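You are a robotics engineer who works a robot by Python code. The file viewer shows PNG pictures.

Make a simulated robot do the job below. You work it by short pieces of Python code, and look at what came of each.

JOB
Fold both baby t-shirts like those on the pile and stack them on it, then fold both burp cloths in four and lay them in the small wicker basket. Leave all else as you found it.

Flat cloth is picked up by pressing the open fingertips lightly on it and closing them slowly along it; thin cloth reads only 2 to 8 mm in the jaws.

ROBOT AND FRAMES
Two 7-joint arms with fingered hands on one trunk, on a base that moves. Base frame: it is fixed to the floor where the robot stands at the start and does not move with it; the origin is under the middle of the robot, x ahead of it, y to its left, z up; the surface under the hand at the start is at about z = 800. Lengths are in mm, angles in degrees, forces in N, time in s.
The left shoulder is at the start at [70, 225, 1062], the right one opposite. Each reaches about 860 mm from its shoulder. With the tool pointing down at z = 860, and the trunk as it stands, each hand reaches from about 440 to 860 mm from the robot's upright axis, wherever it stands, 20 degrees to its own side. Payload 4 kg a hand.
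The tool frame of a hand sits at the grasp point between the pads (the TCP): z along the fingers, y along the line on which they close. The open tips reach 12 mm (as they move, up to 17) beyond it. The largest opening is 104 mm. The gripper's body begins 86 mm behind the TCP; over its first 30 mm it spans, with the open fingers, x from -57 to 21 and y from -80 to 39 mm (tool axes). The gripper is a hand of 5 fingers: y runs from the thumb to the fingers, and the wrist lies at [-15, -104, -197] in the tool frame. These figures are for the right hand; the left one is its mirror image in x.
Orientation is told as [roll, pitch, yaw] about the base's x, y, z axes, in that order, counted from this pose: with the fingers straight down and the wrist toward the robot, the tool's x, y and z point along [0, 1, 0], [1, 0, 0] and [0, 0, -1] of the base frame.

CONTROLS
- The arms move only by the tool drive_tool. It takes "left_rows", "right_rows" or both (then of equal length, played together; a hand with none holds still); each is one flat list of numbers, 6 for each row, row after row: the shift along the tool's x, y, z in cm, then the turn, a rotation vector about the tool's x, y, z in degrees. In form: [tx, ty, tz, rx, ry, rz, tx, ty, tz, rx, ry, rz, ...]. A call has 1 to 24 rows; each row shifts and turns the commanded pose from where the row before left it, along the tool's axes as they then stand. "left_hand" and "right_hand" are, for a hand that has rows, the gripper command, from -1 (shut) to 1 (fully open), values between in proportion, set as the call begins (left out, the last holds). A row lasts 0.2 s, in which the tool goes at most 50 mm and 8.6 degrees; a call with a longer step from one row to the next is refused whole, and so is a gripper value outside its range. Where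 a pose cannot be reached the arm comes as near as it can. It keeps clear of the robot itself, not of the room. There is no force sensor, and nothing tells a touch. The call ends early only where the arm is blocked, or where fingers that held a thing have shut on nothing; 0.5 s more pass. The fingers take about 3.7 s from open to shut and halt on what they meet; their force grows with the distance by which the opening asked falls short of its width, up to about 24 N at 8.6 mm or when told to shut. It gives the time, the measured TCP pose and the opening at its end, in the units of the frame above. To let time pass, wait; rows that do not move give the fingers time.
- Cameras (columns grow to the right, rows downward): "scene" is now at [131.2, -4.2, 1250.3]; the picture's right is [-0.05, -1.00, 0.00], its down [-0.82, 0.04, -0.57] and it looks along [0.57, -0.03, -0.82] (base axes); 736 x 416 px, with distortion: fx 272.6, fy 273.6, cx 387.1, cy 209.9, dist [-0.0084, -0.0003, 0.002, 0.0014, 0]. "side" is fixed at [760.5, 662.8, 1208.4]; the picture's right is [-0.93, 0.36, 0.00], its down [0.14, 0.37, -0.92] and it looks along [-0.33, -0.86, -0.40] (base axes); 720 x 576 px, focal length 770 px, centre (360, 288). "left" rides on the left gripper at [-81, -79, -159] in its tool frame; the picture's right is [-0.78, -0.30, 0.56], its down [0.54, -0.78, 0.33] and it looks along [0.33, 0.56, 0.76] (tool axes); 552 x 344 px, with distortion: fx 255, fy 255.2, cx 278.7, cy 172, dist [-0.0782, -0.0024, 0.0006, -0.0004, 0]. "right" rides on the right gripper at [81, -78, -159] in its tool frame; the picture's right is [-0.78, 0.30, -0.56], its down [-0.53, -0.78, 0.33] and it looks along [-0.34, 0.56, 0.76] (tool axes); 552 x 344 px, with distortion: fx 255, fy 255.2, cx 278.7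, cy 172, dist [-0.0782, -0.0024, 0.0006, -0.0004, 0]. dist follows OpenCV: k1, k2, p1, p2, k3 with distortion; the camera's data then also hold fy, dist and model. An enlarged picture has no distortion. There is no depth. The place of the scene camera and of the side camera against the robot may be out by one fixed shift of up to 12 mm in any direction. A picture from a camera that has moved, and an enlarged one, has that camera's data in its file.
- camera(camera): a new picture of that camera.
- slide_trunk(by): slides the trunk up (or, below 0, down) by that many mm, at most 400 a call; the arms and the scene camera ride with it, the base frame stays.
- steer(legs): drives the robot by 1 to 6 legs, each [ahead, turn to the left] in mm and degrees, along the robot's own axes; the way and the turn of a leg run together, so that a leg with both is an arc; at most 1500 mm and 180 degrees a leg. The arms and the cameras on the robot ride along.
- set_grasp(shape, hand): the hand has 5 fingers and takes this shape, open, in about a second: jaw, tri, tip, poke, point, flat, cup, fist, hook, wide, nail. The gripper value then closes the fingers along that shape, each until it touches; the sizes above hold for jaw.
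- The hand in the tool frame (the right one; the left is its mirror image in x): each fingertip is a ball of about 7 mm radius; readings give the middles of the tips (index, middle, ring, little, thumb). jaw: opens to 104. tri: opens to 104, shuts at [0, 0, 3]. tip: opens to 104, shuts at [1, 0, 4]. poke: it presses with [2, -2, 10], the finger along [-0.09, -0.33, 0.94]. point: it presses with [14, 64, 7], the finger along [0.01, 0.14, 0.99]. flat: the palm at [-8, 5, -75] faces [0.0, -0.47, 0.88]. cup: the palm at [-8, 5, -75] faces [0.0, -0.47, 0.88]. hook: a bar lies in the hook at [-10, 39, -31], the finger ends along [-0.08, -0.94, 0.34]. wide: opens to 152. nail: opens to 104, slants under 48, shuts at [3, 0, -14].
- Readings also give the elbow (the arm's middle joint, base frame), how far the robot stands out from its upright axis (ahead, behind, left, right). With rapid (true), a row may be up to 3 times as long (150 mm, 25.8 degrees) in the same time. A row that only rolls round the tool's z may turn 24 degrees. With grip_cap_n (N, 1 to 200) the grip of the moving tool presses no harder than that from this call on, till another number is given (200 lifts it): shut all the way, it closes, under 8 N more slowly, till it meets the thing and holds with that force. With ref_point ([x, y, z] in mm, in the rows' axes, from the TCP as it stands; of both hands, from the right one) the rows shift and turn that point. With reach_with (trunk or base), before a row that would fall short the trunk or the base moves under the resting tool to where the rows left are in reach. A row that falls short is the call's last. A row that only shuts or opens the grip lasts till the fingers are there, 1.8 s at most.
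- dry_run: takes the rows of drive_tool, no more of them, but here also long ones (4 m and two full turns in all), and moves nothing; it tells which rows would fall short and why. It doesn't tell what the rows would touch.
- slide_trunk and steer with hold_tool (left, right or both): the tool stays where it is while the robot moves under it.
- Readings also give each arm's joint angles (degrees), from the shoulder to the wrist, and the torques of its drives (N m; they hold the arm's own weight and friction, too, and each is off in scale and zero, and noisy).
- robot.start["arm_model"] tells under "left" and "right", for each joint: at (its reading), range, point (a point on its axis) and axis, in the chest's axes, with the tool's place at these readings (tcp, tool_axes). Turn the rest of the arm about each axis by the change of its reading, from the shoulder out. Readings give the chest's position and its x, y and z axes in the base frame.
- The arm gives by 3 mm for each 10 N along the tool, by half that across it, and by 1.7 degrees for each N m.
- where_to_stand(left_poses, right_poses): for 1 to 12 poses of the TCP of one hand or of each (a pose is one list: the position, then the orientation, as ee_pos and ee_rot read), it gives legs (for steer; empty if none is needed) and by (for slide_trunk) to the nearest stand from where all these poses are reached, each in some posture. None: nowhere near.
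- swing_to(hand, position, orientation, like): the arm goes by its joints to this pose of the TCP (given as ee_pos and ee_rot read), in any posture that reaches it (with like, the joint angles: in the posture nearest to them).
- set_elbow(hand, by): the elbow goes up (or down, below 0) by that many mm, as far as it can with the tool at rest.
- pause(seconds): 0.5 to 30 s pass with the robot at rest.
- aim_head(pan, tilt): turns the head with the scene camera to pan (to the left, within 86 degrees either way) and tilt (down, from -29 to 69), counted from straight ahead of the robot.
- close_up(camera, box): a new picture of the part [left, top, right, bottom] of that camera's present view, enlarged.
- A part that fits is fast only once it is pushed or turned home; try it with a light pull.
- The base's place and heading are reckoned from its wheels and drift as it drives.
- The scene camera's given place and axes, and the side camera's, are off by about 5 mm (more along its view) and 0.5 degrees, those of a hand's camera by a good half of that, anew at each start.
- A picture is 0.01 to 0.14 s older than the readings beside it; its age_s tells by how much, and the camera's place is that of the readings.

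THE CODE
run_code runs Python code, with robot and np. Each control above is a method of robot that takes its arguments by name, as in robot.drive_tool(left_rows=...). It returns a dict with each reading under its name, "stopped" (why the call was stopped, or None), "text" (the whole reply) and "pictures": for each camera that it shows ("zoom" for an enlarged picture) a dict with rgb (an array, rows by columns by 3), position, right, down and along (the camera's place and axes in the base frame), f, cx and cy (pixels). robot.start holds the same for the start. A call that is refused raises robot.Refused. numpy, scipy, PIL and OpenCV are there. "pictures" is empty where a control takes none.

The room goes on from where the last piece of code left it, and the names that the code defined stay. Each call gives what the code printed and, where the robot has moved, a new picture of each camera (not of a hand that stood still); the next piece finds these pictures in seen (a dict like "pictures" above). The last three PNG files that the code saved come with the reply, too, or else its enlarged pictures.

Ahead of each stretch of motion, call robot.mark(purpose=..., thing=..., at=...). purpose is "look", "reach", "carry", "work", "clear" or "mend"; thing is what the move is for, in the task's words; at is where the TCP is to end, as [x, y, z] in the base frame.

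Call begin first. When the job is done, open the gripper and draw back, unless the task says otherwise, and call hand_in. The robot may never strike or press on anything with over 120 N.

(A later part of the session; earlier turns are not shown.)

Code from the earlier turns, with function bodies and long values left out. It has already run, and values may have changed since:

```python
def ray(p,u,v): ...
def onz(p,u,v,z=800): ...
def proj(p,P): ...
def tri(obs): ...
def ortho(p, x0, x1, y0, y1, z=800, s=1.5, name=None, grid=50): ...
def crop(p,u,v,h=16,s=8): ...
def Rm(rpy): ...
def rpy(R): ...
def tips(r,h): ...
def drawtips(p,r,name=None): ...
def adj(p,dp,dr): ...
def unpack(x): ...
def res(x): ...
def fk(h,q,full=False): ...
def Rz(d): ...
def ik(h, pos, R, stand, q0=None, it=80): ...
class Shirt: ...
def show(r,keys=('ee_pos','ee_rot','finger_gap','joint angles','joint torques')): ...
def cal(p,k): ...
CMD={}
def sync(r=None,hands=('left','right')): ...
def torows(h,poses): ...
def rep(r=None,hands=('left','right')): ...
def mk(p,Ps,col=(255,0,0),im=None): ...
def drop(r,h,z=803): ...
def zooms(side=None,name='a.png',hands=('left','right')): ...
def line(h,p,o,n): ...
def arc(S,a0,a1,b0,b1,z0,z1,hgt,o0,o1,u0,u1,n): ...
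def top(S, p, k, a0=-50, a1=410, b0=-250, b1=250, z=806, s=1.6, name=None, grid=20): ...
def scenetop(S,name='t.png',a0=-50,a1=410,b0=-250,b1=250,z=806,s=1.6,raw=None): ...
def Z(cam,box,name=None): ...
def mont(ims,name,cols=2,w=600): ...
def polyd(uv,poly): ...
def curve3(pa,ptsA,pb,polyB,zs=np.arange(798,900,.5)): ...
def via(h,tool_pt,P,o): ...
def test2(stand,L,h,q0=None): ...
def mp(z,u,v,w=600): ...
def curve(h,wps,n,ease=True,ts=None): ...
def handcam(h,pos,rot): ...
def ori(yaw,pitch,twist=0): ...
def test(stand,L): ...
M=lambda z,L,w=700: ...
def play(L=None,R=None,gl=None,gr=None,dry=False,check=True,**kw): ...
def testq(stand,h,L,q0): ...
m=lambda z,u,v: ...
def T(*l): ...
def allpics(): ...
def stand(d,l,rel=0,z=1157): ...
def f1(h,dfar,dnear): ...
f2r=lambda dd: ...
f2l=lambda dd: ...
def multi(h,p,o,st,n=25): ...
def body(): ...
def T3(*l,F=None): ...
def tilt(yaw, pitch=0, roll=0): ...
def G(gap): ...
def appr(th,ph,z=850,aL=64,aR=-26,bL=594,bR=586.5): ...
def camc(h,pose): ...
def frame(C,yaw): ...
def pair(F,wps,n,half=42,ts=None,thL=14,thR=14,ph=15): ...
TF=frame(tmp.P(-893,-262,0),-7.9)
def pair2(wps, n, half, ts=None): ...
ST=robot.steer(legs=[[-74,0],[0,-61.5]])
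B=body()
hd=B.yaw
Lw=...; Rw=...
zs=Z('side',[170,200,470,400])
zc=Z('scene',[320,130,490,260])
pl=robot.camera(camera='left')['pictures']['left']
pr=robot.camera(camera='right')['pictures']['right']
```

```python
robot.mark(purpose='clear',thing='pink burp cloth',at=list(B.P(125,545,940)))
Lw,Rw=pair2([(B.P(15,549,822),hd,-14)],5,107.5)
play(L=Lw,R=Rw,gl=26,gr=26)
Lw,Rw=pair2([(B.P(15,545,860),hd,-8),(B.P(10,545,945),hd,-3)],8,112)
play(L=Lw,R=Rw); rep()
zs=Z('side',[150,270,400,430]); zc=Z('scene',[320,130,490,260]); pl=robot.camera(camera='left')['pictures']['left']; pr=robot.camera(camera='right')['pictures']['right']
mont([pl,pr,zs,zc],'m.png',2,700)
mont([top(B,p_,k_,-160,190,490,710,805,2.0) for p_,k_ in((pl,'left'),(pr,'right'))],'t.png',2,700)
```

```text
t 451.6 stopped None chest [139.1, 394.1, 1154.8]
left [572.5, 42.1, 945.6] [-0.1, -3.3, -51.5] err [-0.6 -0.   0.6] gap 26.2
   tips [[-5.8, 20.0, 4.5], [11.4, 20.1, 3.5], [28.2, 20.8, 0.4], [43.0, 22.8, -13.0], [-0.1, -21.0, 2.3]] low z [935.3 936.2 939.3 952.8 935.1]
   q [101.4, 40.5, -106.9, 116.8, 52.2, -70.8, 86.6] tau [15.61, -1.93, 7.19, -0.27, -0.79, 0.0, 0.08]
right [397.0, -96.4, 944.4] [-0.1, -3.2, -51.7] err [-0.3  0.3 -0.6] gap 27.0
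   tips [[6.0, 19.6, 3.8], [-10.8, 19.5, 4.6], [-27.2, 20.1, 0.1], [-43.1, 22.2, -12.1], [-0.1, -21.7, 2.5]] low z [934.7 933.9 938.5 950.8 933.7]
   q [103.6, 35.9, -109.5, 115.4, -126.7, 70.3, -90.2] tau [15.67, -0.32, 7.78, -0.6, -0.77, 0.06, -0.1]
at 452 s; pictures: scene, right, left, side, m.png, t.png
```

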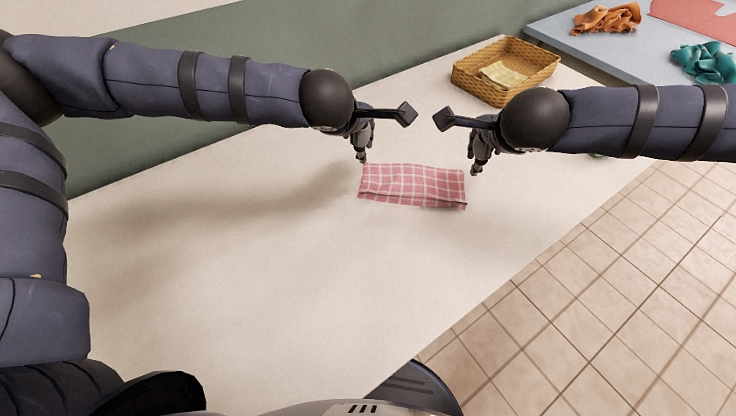

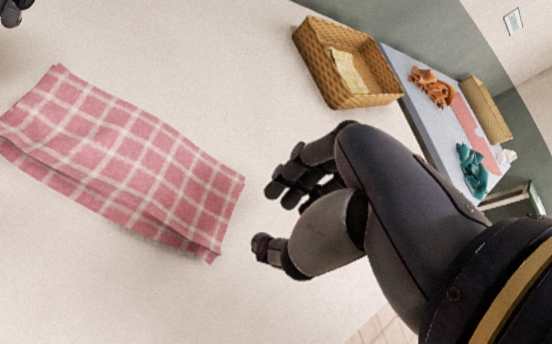

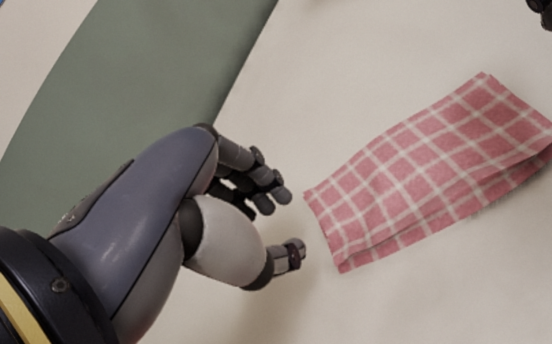

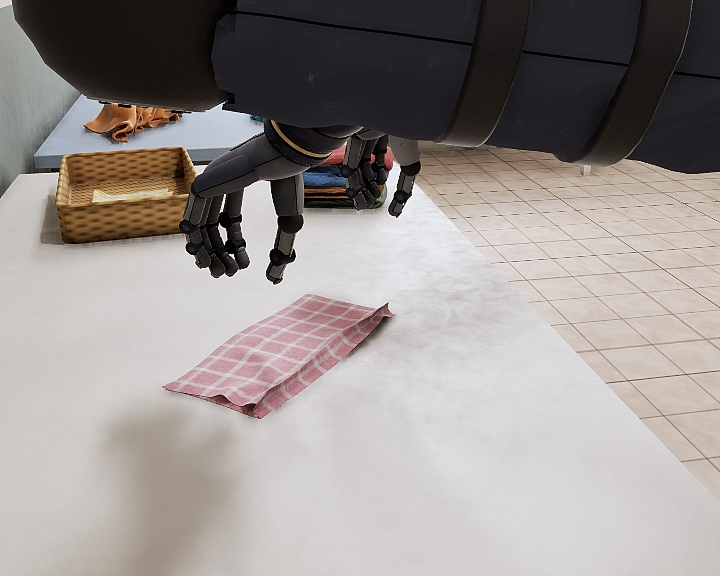

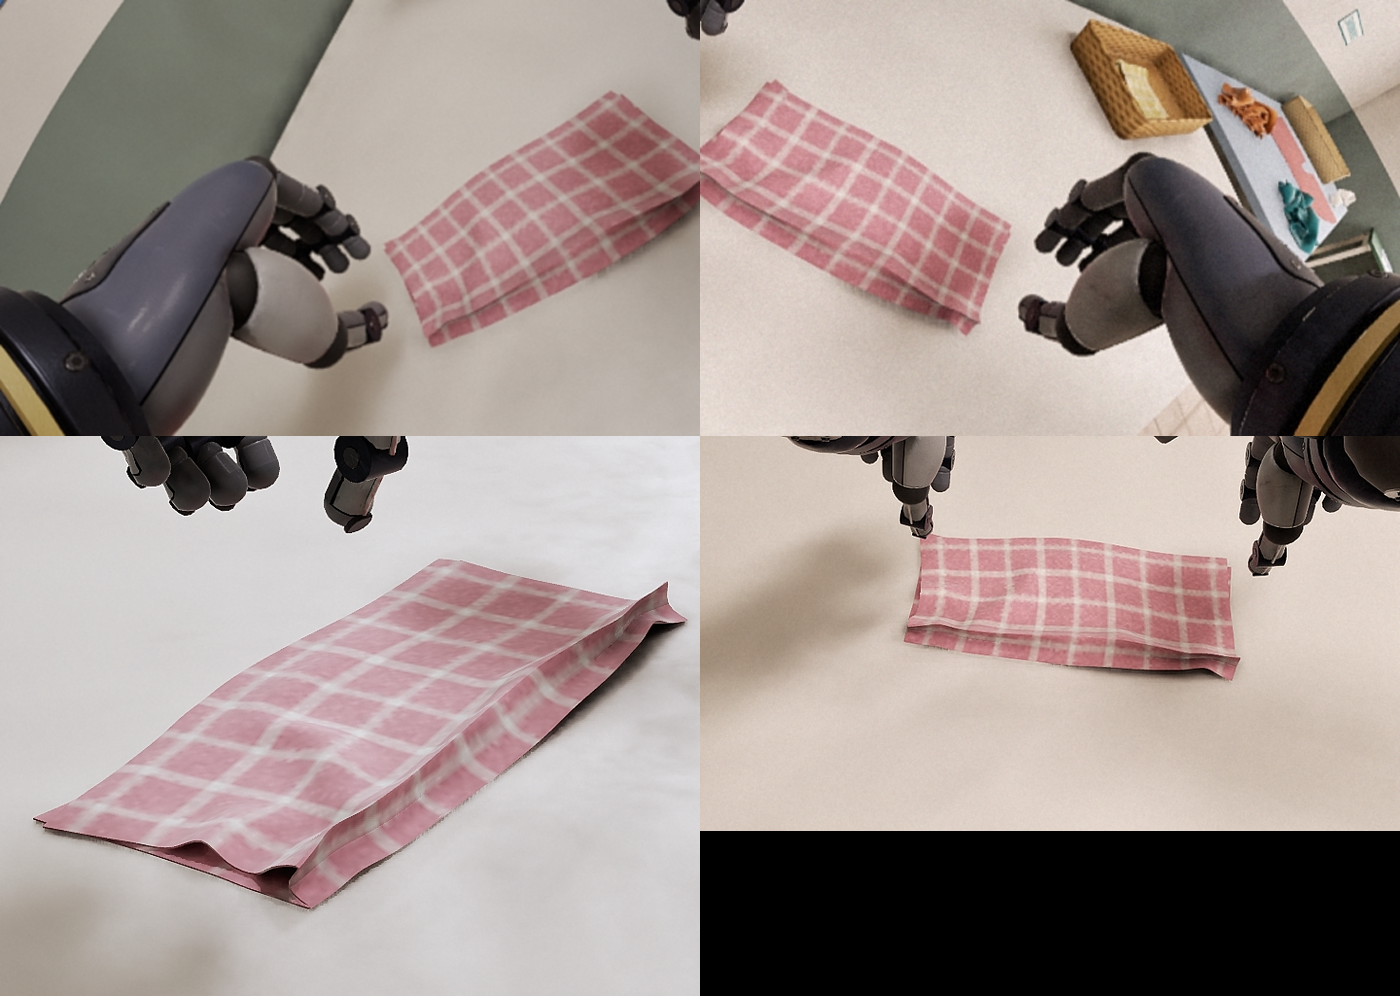

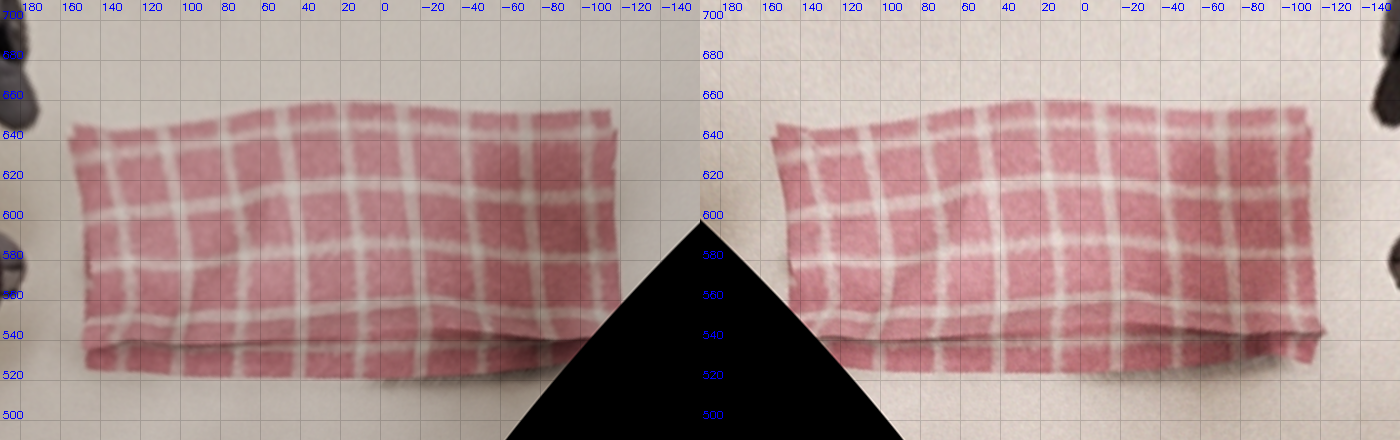

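```python
SC=frame(B.P(18,590,0),hd+90.5)
Bp=TF.ab(SC.P(0,-600,0)); print('B',Bp,SC.yaw-TF.yaw)
A_=TF.ab(np.array(ST['chest position'])); E=Bp+np.array([44,-94]); dv=E-A_
rel=np.degrees(np.arctan2(dv[0],dv[1])); print(rel,np.linalg.norm(dv))
robot.mark(purpose='reach',thing='pink burp cloth',at=list(SC.P(42,0,814)))
ST=robot.steer(legs=[[0,float((rel-(hd-TF.yaw))/1.02)],[float(np.linalg.norm(dv)/1.02),0]]); sync()
B=body(); hd=B.yaw
print(ST['stopped'],TF.ab(np.array(ST['chest position'])),hd-TF.yaw)
p=robot.camera(camera='scene')['pictures']['scene']
_=top(TF,p,'scene',-900,-200,150,950,800,1.0,'t.png',grid=50)
```

```text
B [-413.33030545  155.86117832] 46.700000000000024
-94.83994670795119 790.6880446071002
None [-353.47697885   69.72435587] -94.69999999999999
at 458 s; pictures: scene, right, left, side, t.png
```

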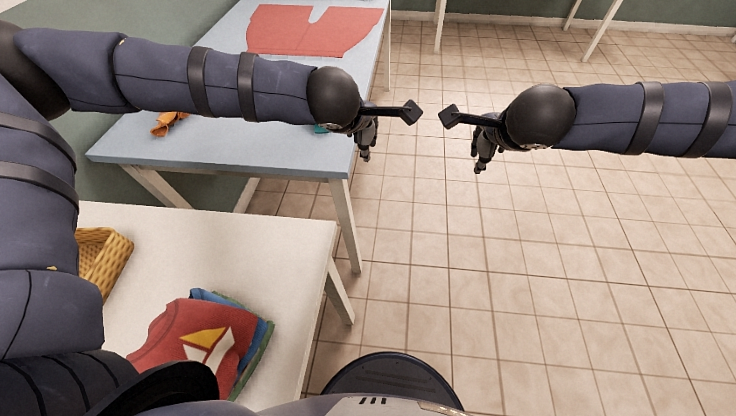

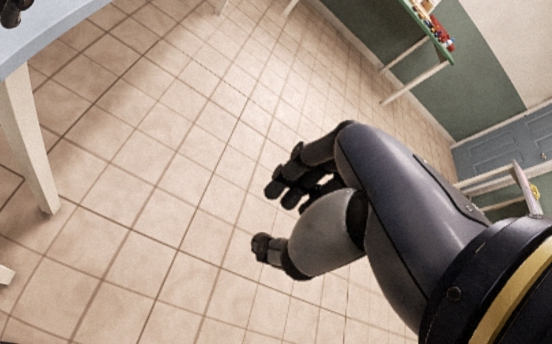

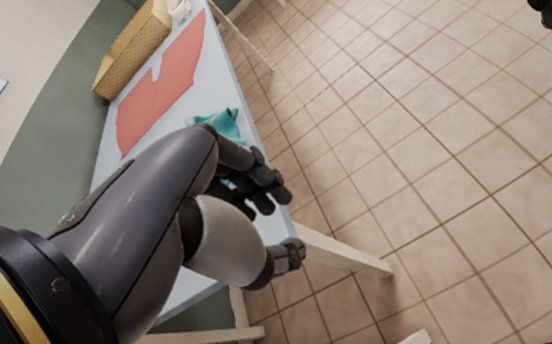

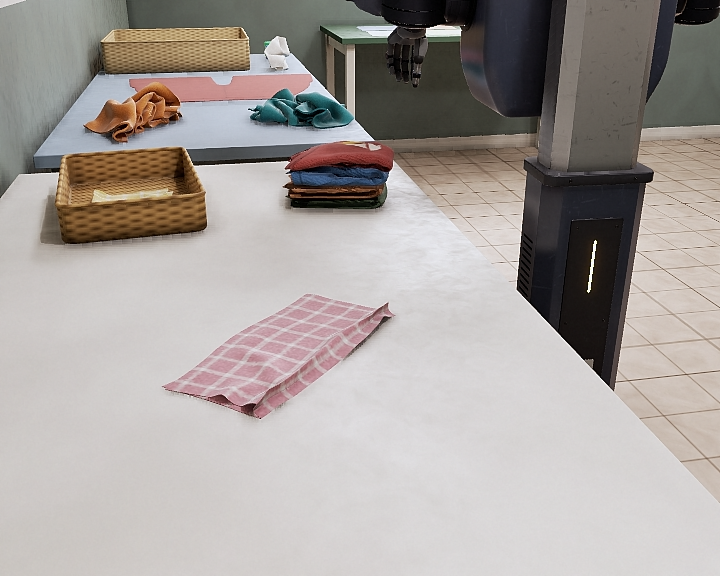

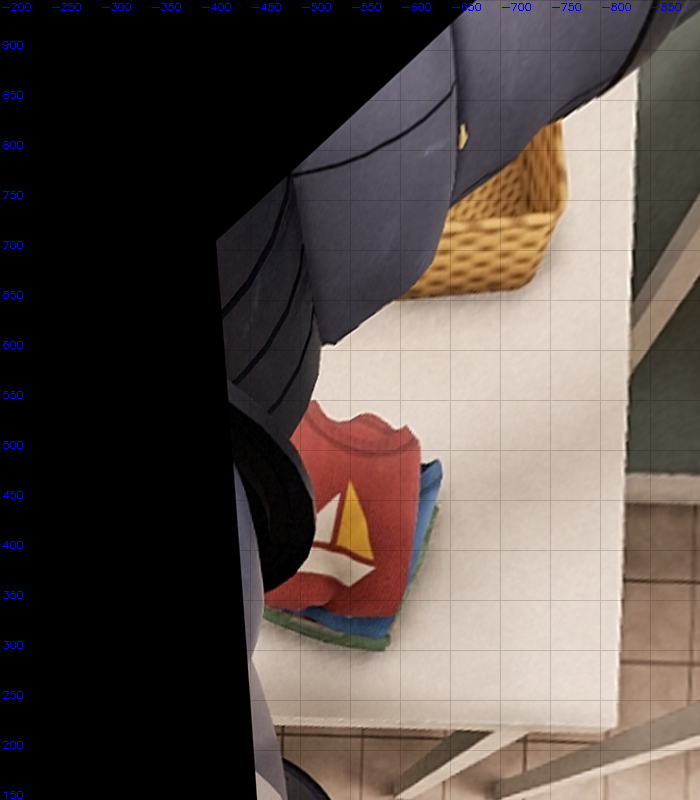

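```python
ST=robot.steer(legs=[[76,0],[45,137.5]]); sync(); rep()
B=body(); hd=B.yaw
print(ST['stopped'],TF.ab(np.array(ST['chest position'])),hd-TF.yaw)
zc=Z('scene',[330,110,490,260],'b.png'); pl=robot.camera(camera='left')['pictures']['left']; pr=robot.camera(camera='right')['pictures']['right']
mont([top(B,p_,k_,-120,120,440,800,805,2.0) for p_,k_ in((zc,'scene'),(pl,'left'),(pr,'right'))],'t.png',3,480)
```

```text
t 465.0 stopped None chest [-12.9, -457.0, 1155.0]
left [307.4, 0.4, 945.4] [-0.1, -3.2, 42.5] err [0. 0. 0.] gap 26.2
   tips [[-5.8, 20.0, 4.5], [11.4, 20.1, 3.5], [28.2, 20.8, 0.4], [43.0, 22.8, -13.0], [-0.1, -21.0, 2.3]] low z [935.  936.  939.1 952.6 934.9]
   q [102.2, 40.3, -108.0, 116.7, 52.5, -70.1, 87.0] tau [15.7, -1.15, 7.32, -0.37, -0.81, -0.01, 0.04]
right [458.3, -165.2, 944.5] [-0.1, -3.2, 42.3] err [0. 0. 0.] gap 27.0
   tips [[6.0, 19.6, 3.8], [-10.8, 19.5, 4.6], [-27.2, 20.1, 0.1], [-43.1, 22.2, -12.1], [-0.1, -21.7, 2.5]] low z [934.8 934.  938.6 950.9 933.8]
   q [103.5, 36.0, -109.5, 115.4, -126.8, 70.3, -90.2] tau [15.28, -0.4, 7.8, -0.8, -0.92, -0.07, -0.04]
None [-445.37581075   94.99518281] 50.3
at 465 s; pictures: scene, right, left, side, b.png, t.png
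```

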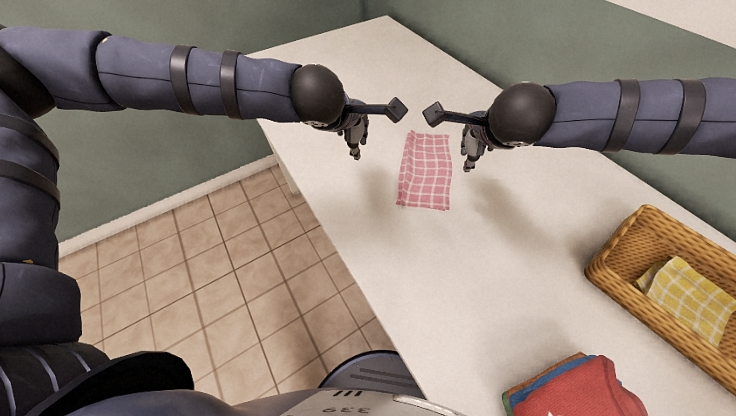

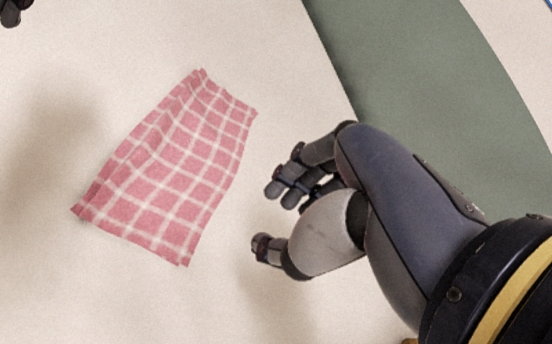

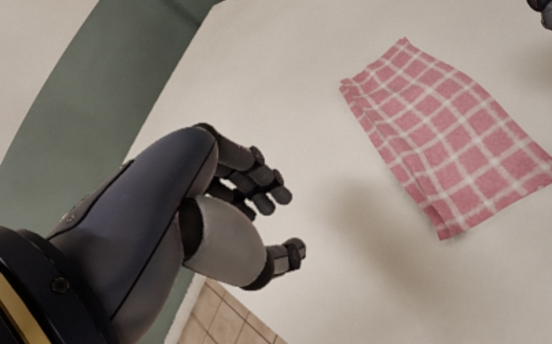

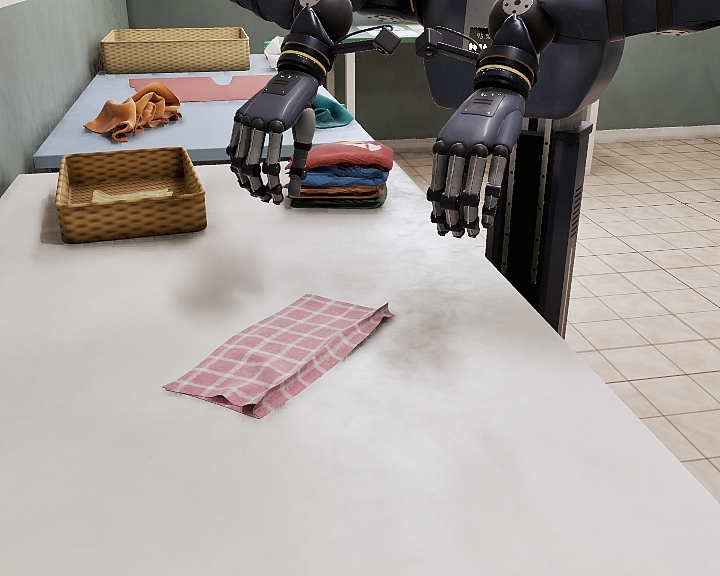

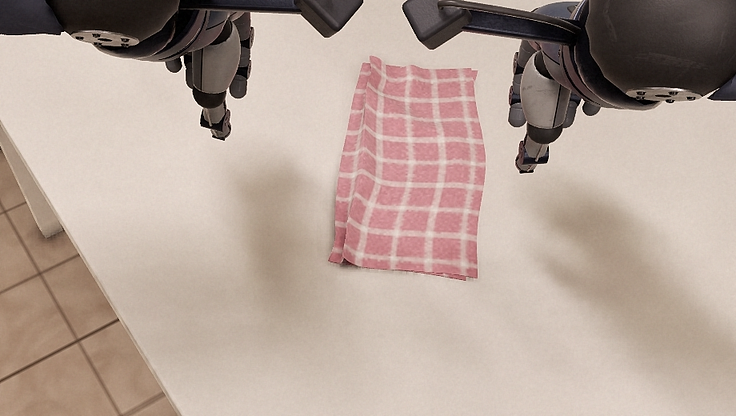

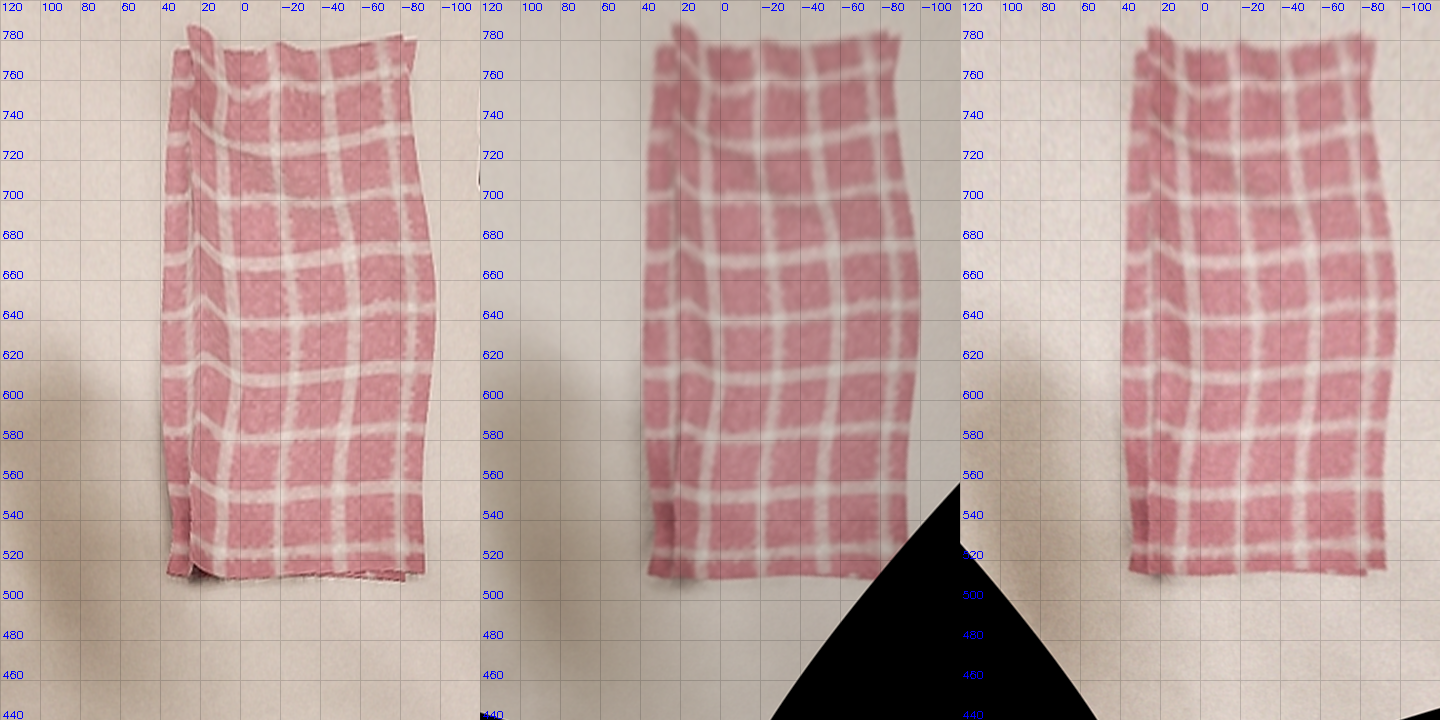

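```python
th,ph=15,16
oL=tilt(hd-th,-2.8,-ph); oR=tilt(hd+th,-3.0,ph)
robot.mark(purpose='reach',thing='pink burp cloth',at=list(B.P(17,645,815)))
Lw=curve('left',[(B.P(40,625,890),tilt(hd-th+1,-3,-ph+1)),(B.P(17,644.5,838),oL)],11,ts=[0,.62,1])
Rw=curve('right',[(B.P(-80,628,890),tilt(hd+th-1,-3,ph-1)),(B.P(-66,648,838),oR)],len(Lw),ts=[0,.62,1])
print([round(np.linalg.norm(camc('left',l)-camc('right',r))) for l,r in zip(Lw,Rw)])
play(L=Lw,R=Rw,gl=52,gr=52); rep()
for h in('left','right'): print([np.round(B.ab(t)) for t in tips(ST,h)])
zs=Z('side',[150,230,430,430],'a.png'); pl=robot.camera(camera='left')['pictures']['left']; pr=robot.camera(camera='right')['pictures']['right']
mont([top(B,p_,k_,-140,100,480,800,805,2.2) for p_,k_ in((pl,'left'),(pr,'right'))],'t.png',2,528)
```

```text
[58, 67, 78, 88, 95, 94, 86, 77, 71, 66, 63]
t 468.0 stopped None chest [-12.6, -456.7, 1156.8]
left [451.8, -9.9, 837.3] [-16.1, -2.9, 27.4] err [ 0.2 -0.  -0.7] gap 50.9
   tips [[-6.1, 32.7, 4.7], [11.1, 32.1, 4.6], [28.1, 32.8, -0.1], [43.1, 35.4, -11.8], [-0.2, -33.7, 3.0]] low z [829.1 824.4 824.3 831.5 825.8]
   q [84.4, 25.1, -106.5, 80.7, 59.6, -33.5, 65.4] tau [19.46, -0.19, 7.42, 0.07, -0.35, 0.64, 0.02]
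right [510.7, -68.9, 838.0] [15.7, -3.1, 57.3] err [ 0.6 -0.1 -0. ] gap 51.3
   tips [[6.5, 31.9, 4.4], [-11.1, 33.0, 4.1], [-27.4, 33.9, -0.3], [-41.3, 35.7, -11.6], [0.2, -34.2, 3.3]] low z [830.3 825.8 825.7 832.9 826. ]
   q [86.0, 30.5, -108.8, 82.1, -116.2, 30.2, -120.1] tau [18.55, 0.55, 8.02, -0.08, -0.41, -0.67, -0.04]
[array([  1., 674.]), array([ 17., 678.]), array([ 34., 684.]), array([ 51., 690.]), array([ 24., 612.])]
[array([-51., 677.]), array([-67., 683.]), array([-83., 688.]), array([-99., 694.]), array([-74., 615.])]
at 468 s; pictures: scene, right, left, side, a.png, t.png
```

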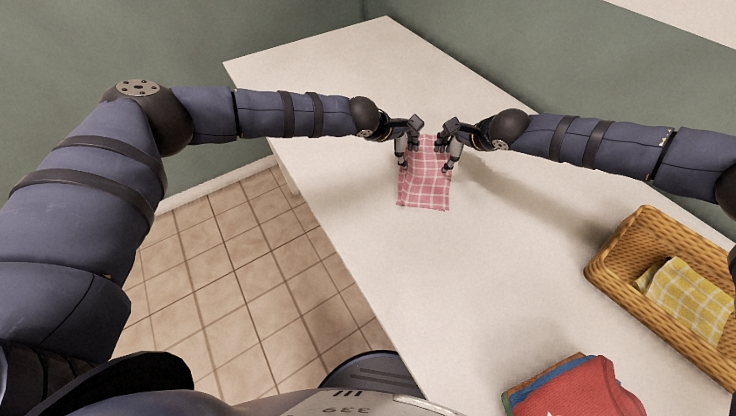

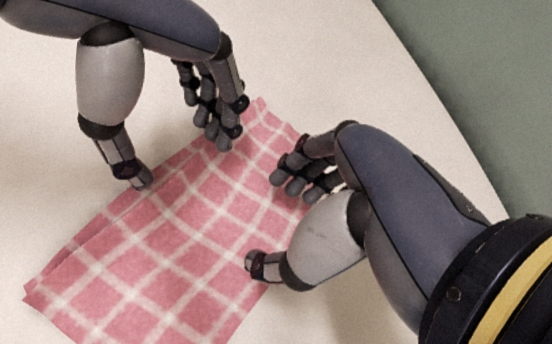

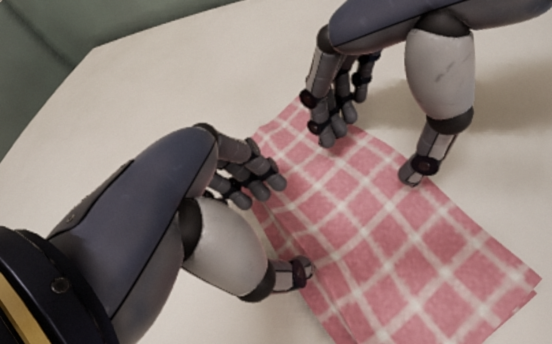

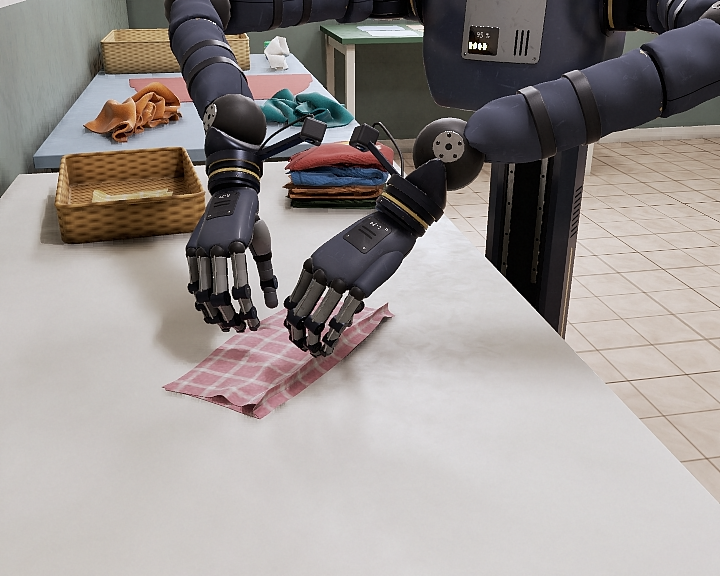

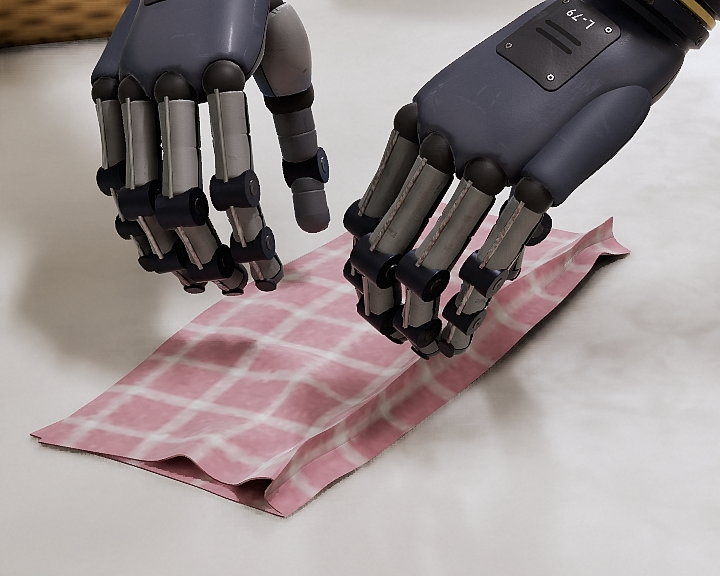

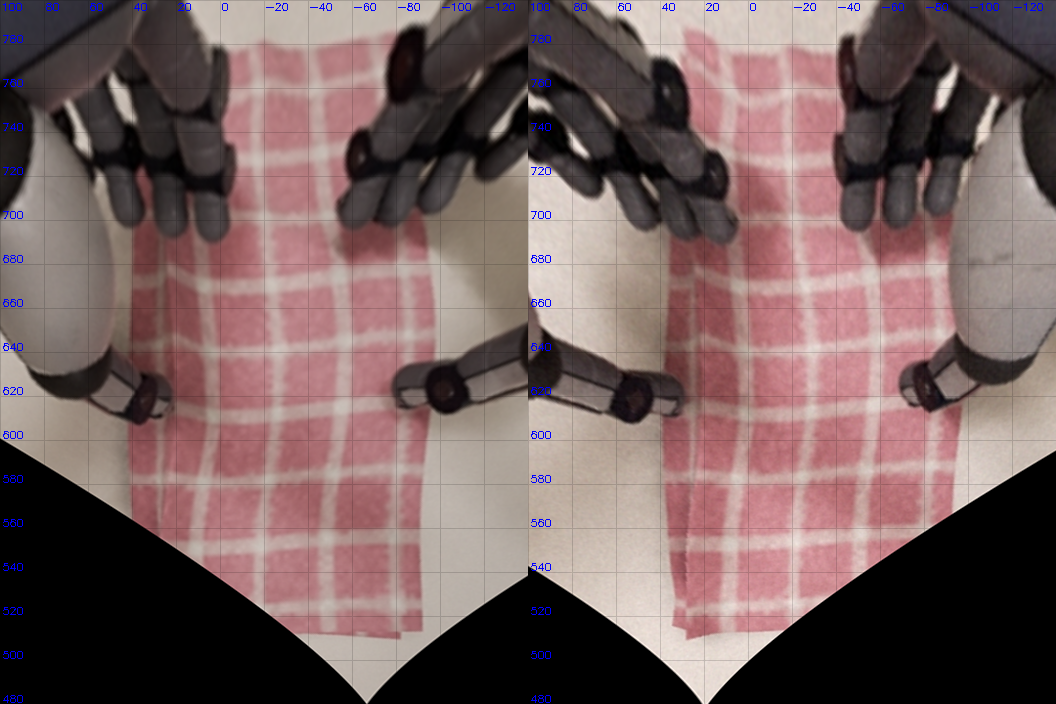

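```python
oL=tilt(hd-th,-3.4,-ph); oR=tilt(hd+th,-3.2,ph)
play(L=curve('left',[(B.P(13,644.5,813.8),oL)],4),R=curve('right',[(B.P(-66,647.5,812.6),oR)],4)); rep()
z0=Z('side',[150,260,430,430])
robot.mark(purpose='work',thing='pink burp cloth',at=list(B.P(13,640,1065)))
oL=tilt(hd-th,-7,-ph); oR=tilt(hd+th,-6.8,ph)
Lw=line('left',B.P(12.5,644.5,814),oL,9); Rw=line('right',B.P(-65.5,647.5,813),oR,9); Lw+=Lw[-1:]*2; Rw+=Rw[-1:]*2
play(L=Lw,R=Rw,gl=0,gr=0); rep()
zs=Z('side',[150,260,430,430]); zl=Z('left',[200,90,520,344]); zr=Z('right',[40,90,360,344])
mont([zl,zr,z0,zs],'m.png',2,700)
```

```text
t 470.0 stopped None chest [-13.1, -457.2, 1156.8]
left [454.1, -12.8, 814.4] [-15.9, -3.2, 27.4] err [-0.2  0.   0.6] gap 51.7
   tips [[-6.1, 32.7, 4.7], [11.1, 32.1, 4.6], [28.1, 32.8, -0.1], [43.1, 35.4, -11.8], [-0.2, -33.7, 3.0]] low z [806.4 801.7 801.6 808.9 802.7]
   q [81.4, 23.9, -106.2, 78.5, 56.0, -32.3, 66.8] tau [18.19, -0.37, 6.36, 0.88, -0.26, 0.43, -0.1]
right [510.6, -69.2, 813.9] [15.7, -3.2, 57.3] err [ 0.8 -0.1  1.3] gap 51.3
   tips [[6.5, 31.9, 4.4], [-11.1, 33.0, 4.1], [-27.4, 33.9, -0.3], [-41.3, 35.7, -11.6], [0.2, -34.2, 3.3]] low z [806.2 801.8 801.7 808.9 801.9]
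   q [83.2, 29.6, -109.0, 79.9, -118.6, 28.3, -119.4] tau [17.02, 0.2, 6.5, 0.21, -0.28, -0.4, -0.1]
t 473.0 stopped None chest [-13.5, -457.6, 1156.8]
left [455.1, -14.1, 816.3] [-16.1, -7.2, 27.2] err [ 0.5 -0.9  2.3] gap 0.0
   tips [[-5.8, 4.0, 4.7], [11.4, 2.4, 3.9], [28.9, -0.8, 0.4], [42.4, 0.9, -11.1], [-0.6, -10.6, 4.0]] low z [806.9 802.7 800.9 808.3 804.3]
   q [79.1, 25.5, -104.0, 81.1, 46.4, -31.7, 72.3] tau [15.25, 0.45, 4.76, 0.25, -0.32, -0.3, -0.13]
right [508.8, -68.5, 816.1] [15.8, -7.0, 57.4] err [-0.6  0.3  3.1] gap 0.0
   tips [[7.4, 4.8, 5.1], [-10.7, 2.9, 5.4], [-28.7, -0.7, 1.0], [-43.6, 2.2, -12.1], [0.6, -9.7, 4.6]] low z [806.8 801.4 800.3 809.1 803.7]
   q [80.8, 31.4, -106.4, 82.6, -128.9, 27.6, -113.1] tau [14.83, 1.5, 5.36, -0.11, -0.29, 0.17, -0.15]
at 474 s; pictures: scene, right, left, side, m.png
```

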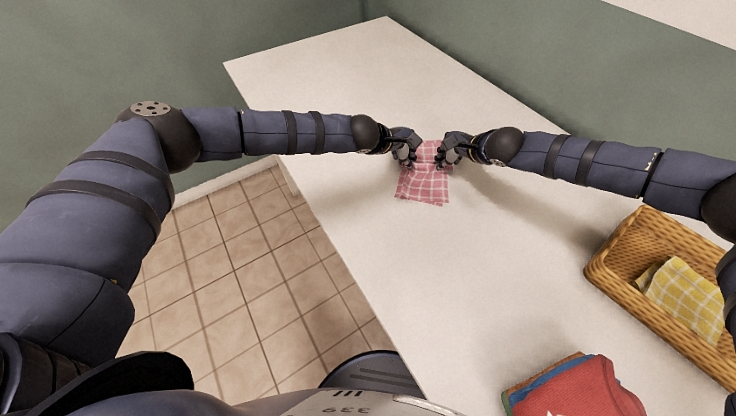

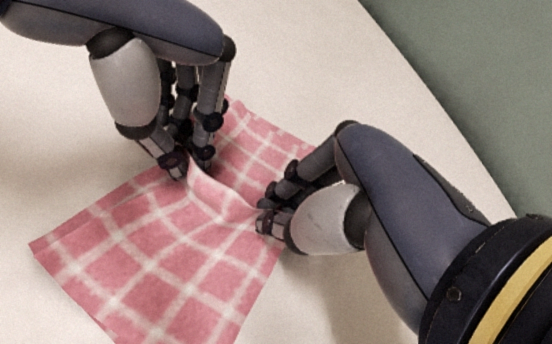

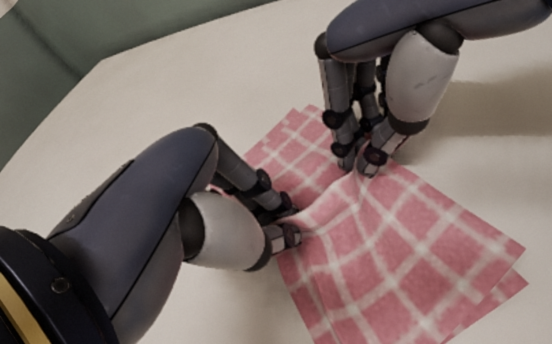

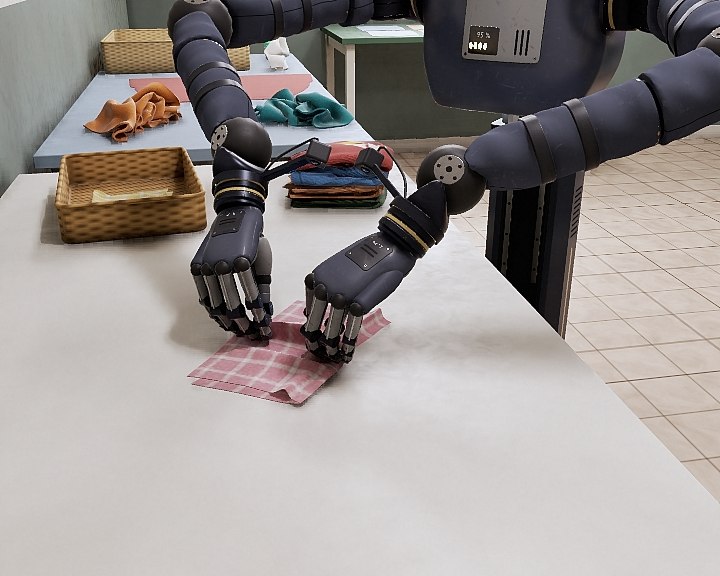

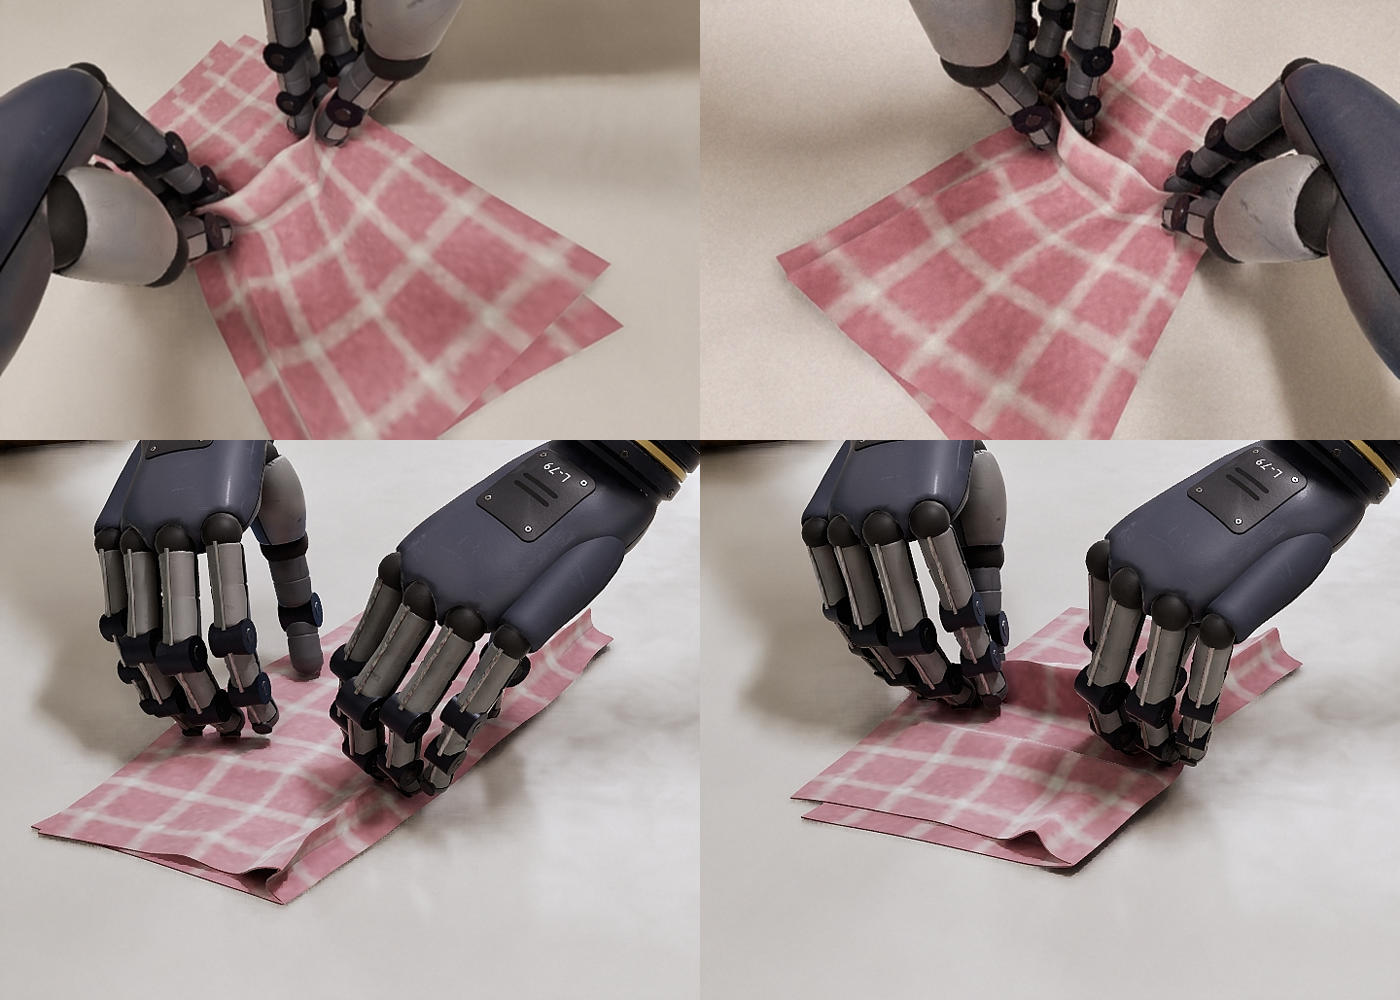

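```python
oL=tilt(hd-th,-3,-ph); oR=tilt(hd+th,-3,ph)
play(L=curve('left',[(B.P(12.5,644.5,866),oL)],7),R=curve('right',[(B.P(-65.5,647,866),oR)],7)); rep()
zs=Z('side',[170,240,430,430]); zl=Z('left',[200,90,520,344]); zr=Z('right',[40,90,360,344]); zc=Z('scene',[375,115,480,220])
mont([zl,zr,zs,zc],'m.png',2,700)
```

```text
t 476.3 stopped None chest [-12.7, -456.8, 1154.2]
left [454.4, -13.5, 866.3] [-16.3, -2.9, 27.5] err [-0.2 -0.3  0.3] gap 0.0
   tips [[-6.9, 4.6, 5.4], [11.4, 2.4, 3.9], [27.0, -3.7, -0.9], [42.4, 0.9, -11.1], [-1.0, -10.3, 4.1]] low z [856.3 852.5 852.4 858.1 855.1]
   q [87.7, 25.6, -105.8, 82.8, 62.5, -36.0, 65.0] tau [19.24, 0.1, 7.2, -0.7, -0.45, 0.37, -0.08]
right [508.7, -69.0, 866.3] [16.0, -3.0, 57.3] err [-0.3  0.1  0.3] gap 0.0
   tips [[6.6, 8.0, 4.1], [-9.8, 3.3, 5.5], [-27.7, -0.3, -0.4], [-43.6, 2.2, -12.1], [1.9, -5.8, 3.9]] low z [857.6 851.5 852.  859.  855.8]
   q [90.0, 31.4, -109.4, 84.5, -112.4, 32.0, -121.0] tau [18.04, 0.42, 7.77, -0.93, -0.51, -0.41, -0.09]
at 476 s; pictures: scene, right, left, side, m.png
```

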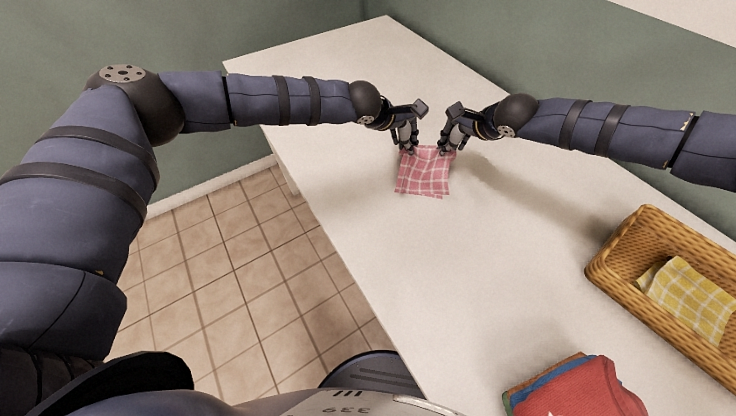

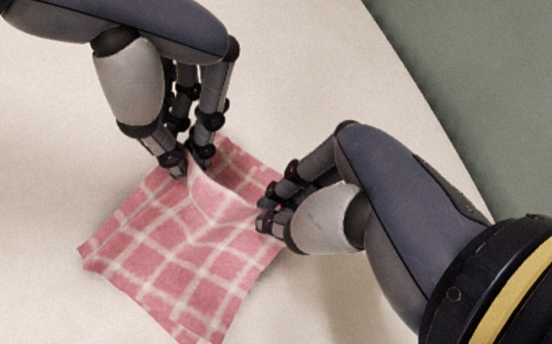

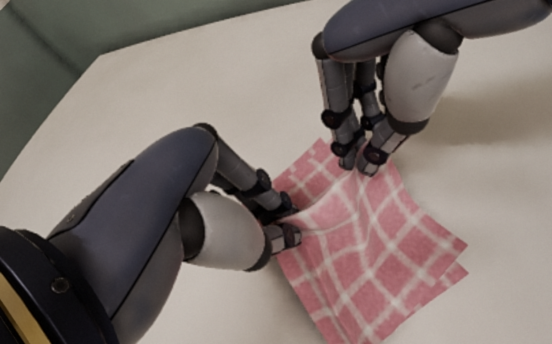

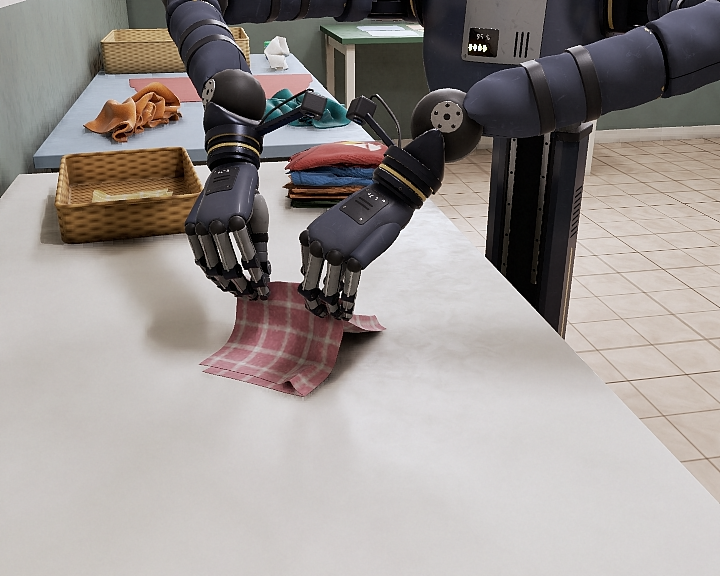

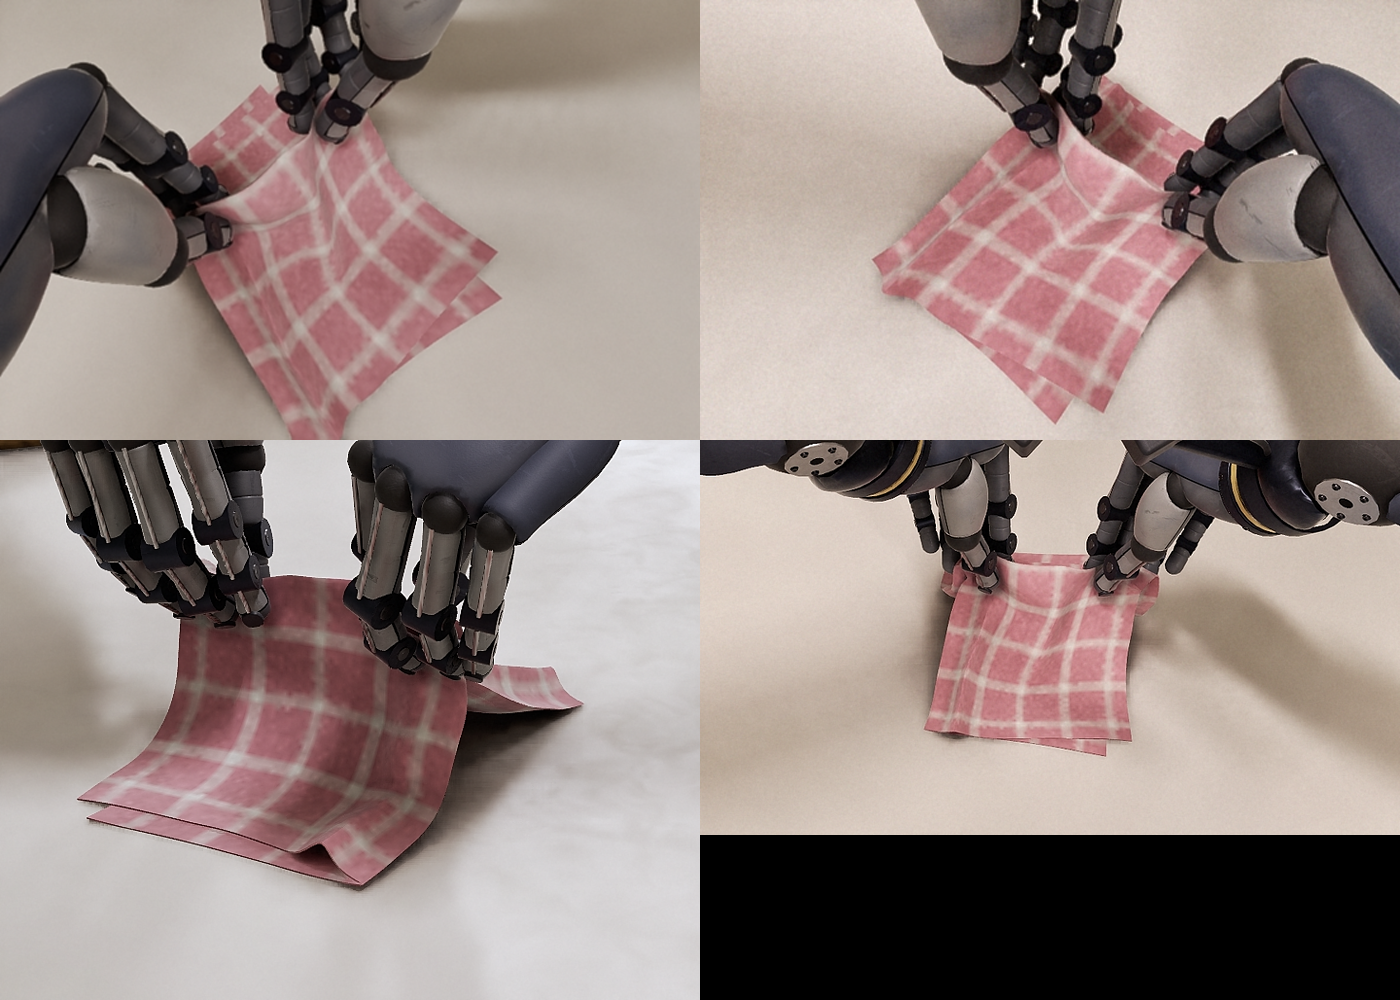

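```python
oL=tilt(hd-th,-2,-ph); oR=tilt(hd+th,-2,ph)
play(L=curve('left',[(B.P(12.5,645,965),oL)],10),R=curve('right',[(B.P(-65.5,646,965),oR)],10)); rep()
zs=Z('side',[190,150,420,400]); zl=Z('left',[200,90,520,344]); zr=Z('right',[40,90,360,344]); zc=Z('scene',[375,80,490,200])
mont([zl,zr,zs,zc],'m.png',2,700)
```

```text
t 478.8 stopped None chest [-12.8, -456.7, 1155.9]
left [455.6, -13.0, 965.2] [-16.0, -2.0, 27.1] err [ 0.6 -0.2  0.2] gap 0.0
   tips [[-6.9, 4.6, 5.4], [11.4, 2.4, 3.9], [27.0, -3.7, -0.9], [42.4, 0.9, -11.1], [-1.0, -10.3, 4.1]] low z [955.1 951.4 951.5 957.2 954.2]
   q [97.0, 26.7, -102.0, 84.8, 75.7, -44.4, 57.3] tau [19.32, 0.11, 7.72, -0.9, -0.44, 0.58, 0.01]
right [508.2, -69.7, 965.0] [16.1, -2.0, 57.3] err [-0.1  0.1  0. ] gap 0.0
   tips [[6.6, 8.0, 4.1], [-9.8, 3.3, 5.5], [-27.7, -0.3, -0.4], [-43.6, 2.2, -12.1], [1.6, -5.4, 4.1]] low z [956.2 950.1 950.7 957.6 954.3]
   q [99.5, 33.1, -105.9, 87.2, -99.5, 40.9, -128.0] tau [18.23, 0.16, 7.87, -1.43, -0.46, -0.52, -0.12]
at 479 s; pictures: scene, right, left, side, m.png
```

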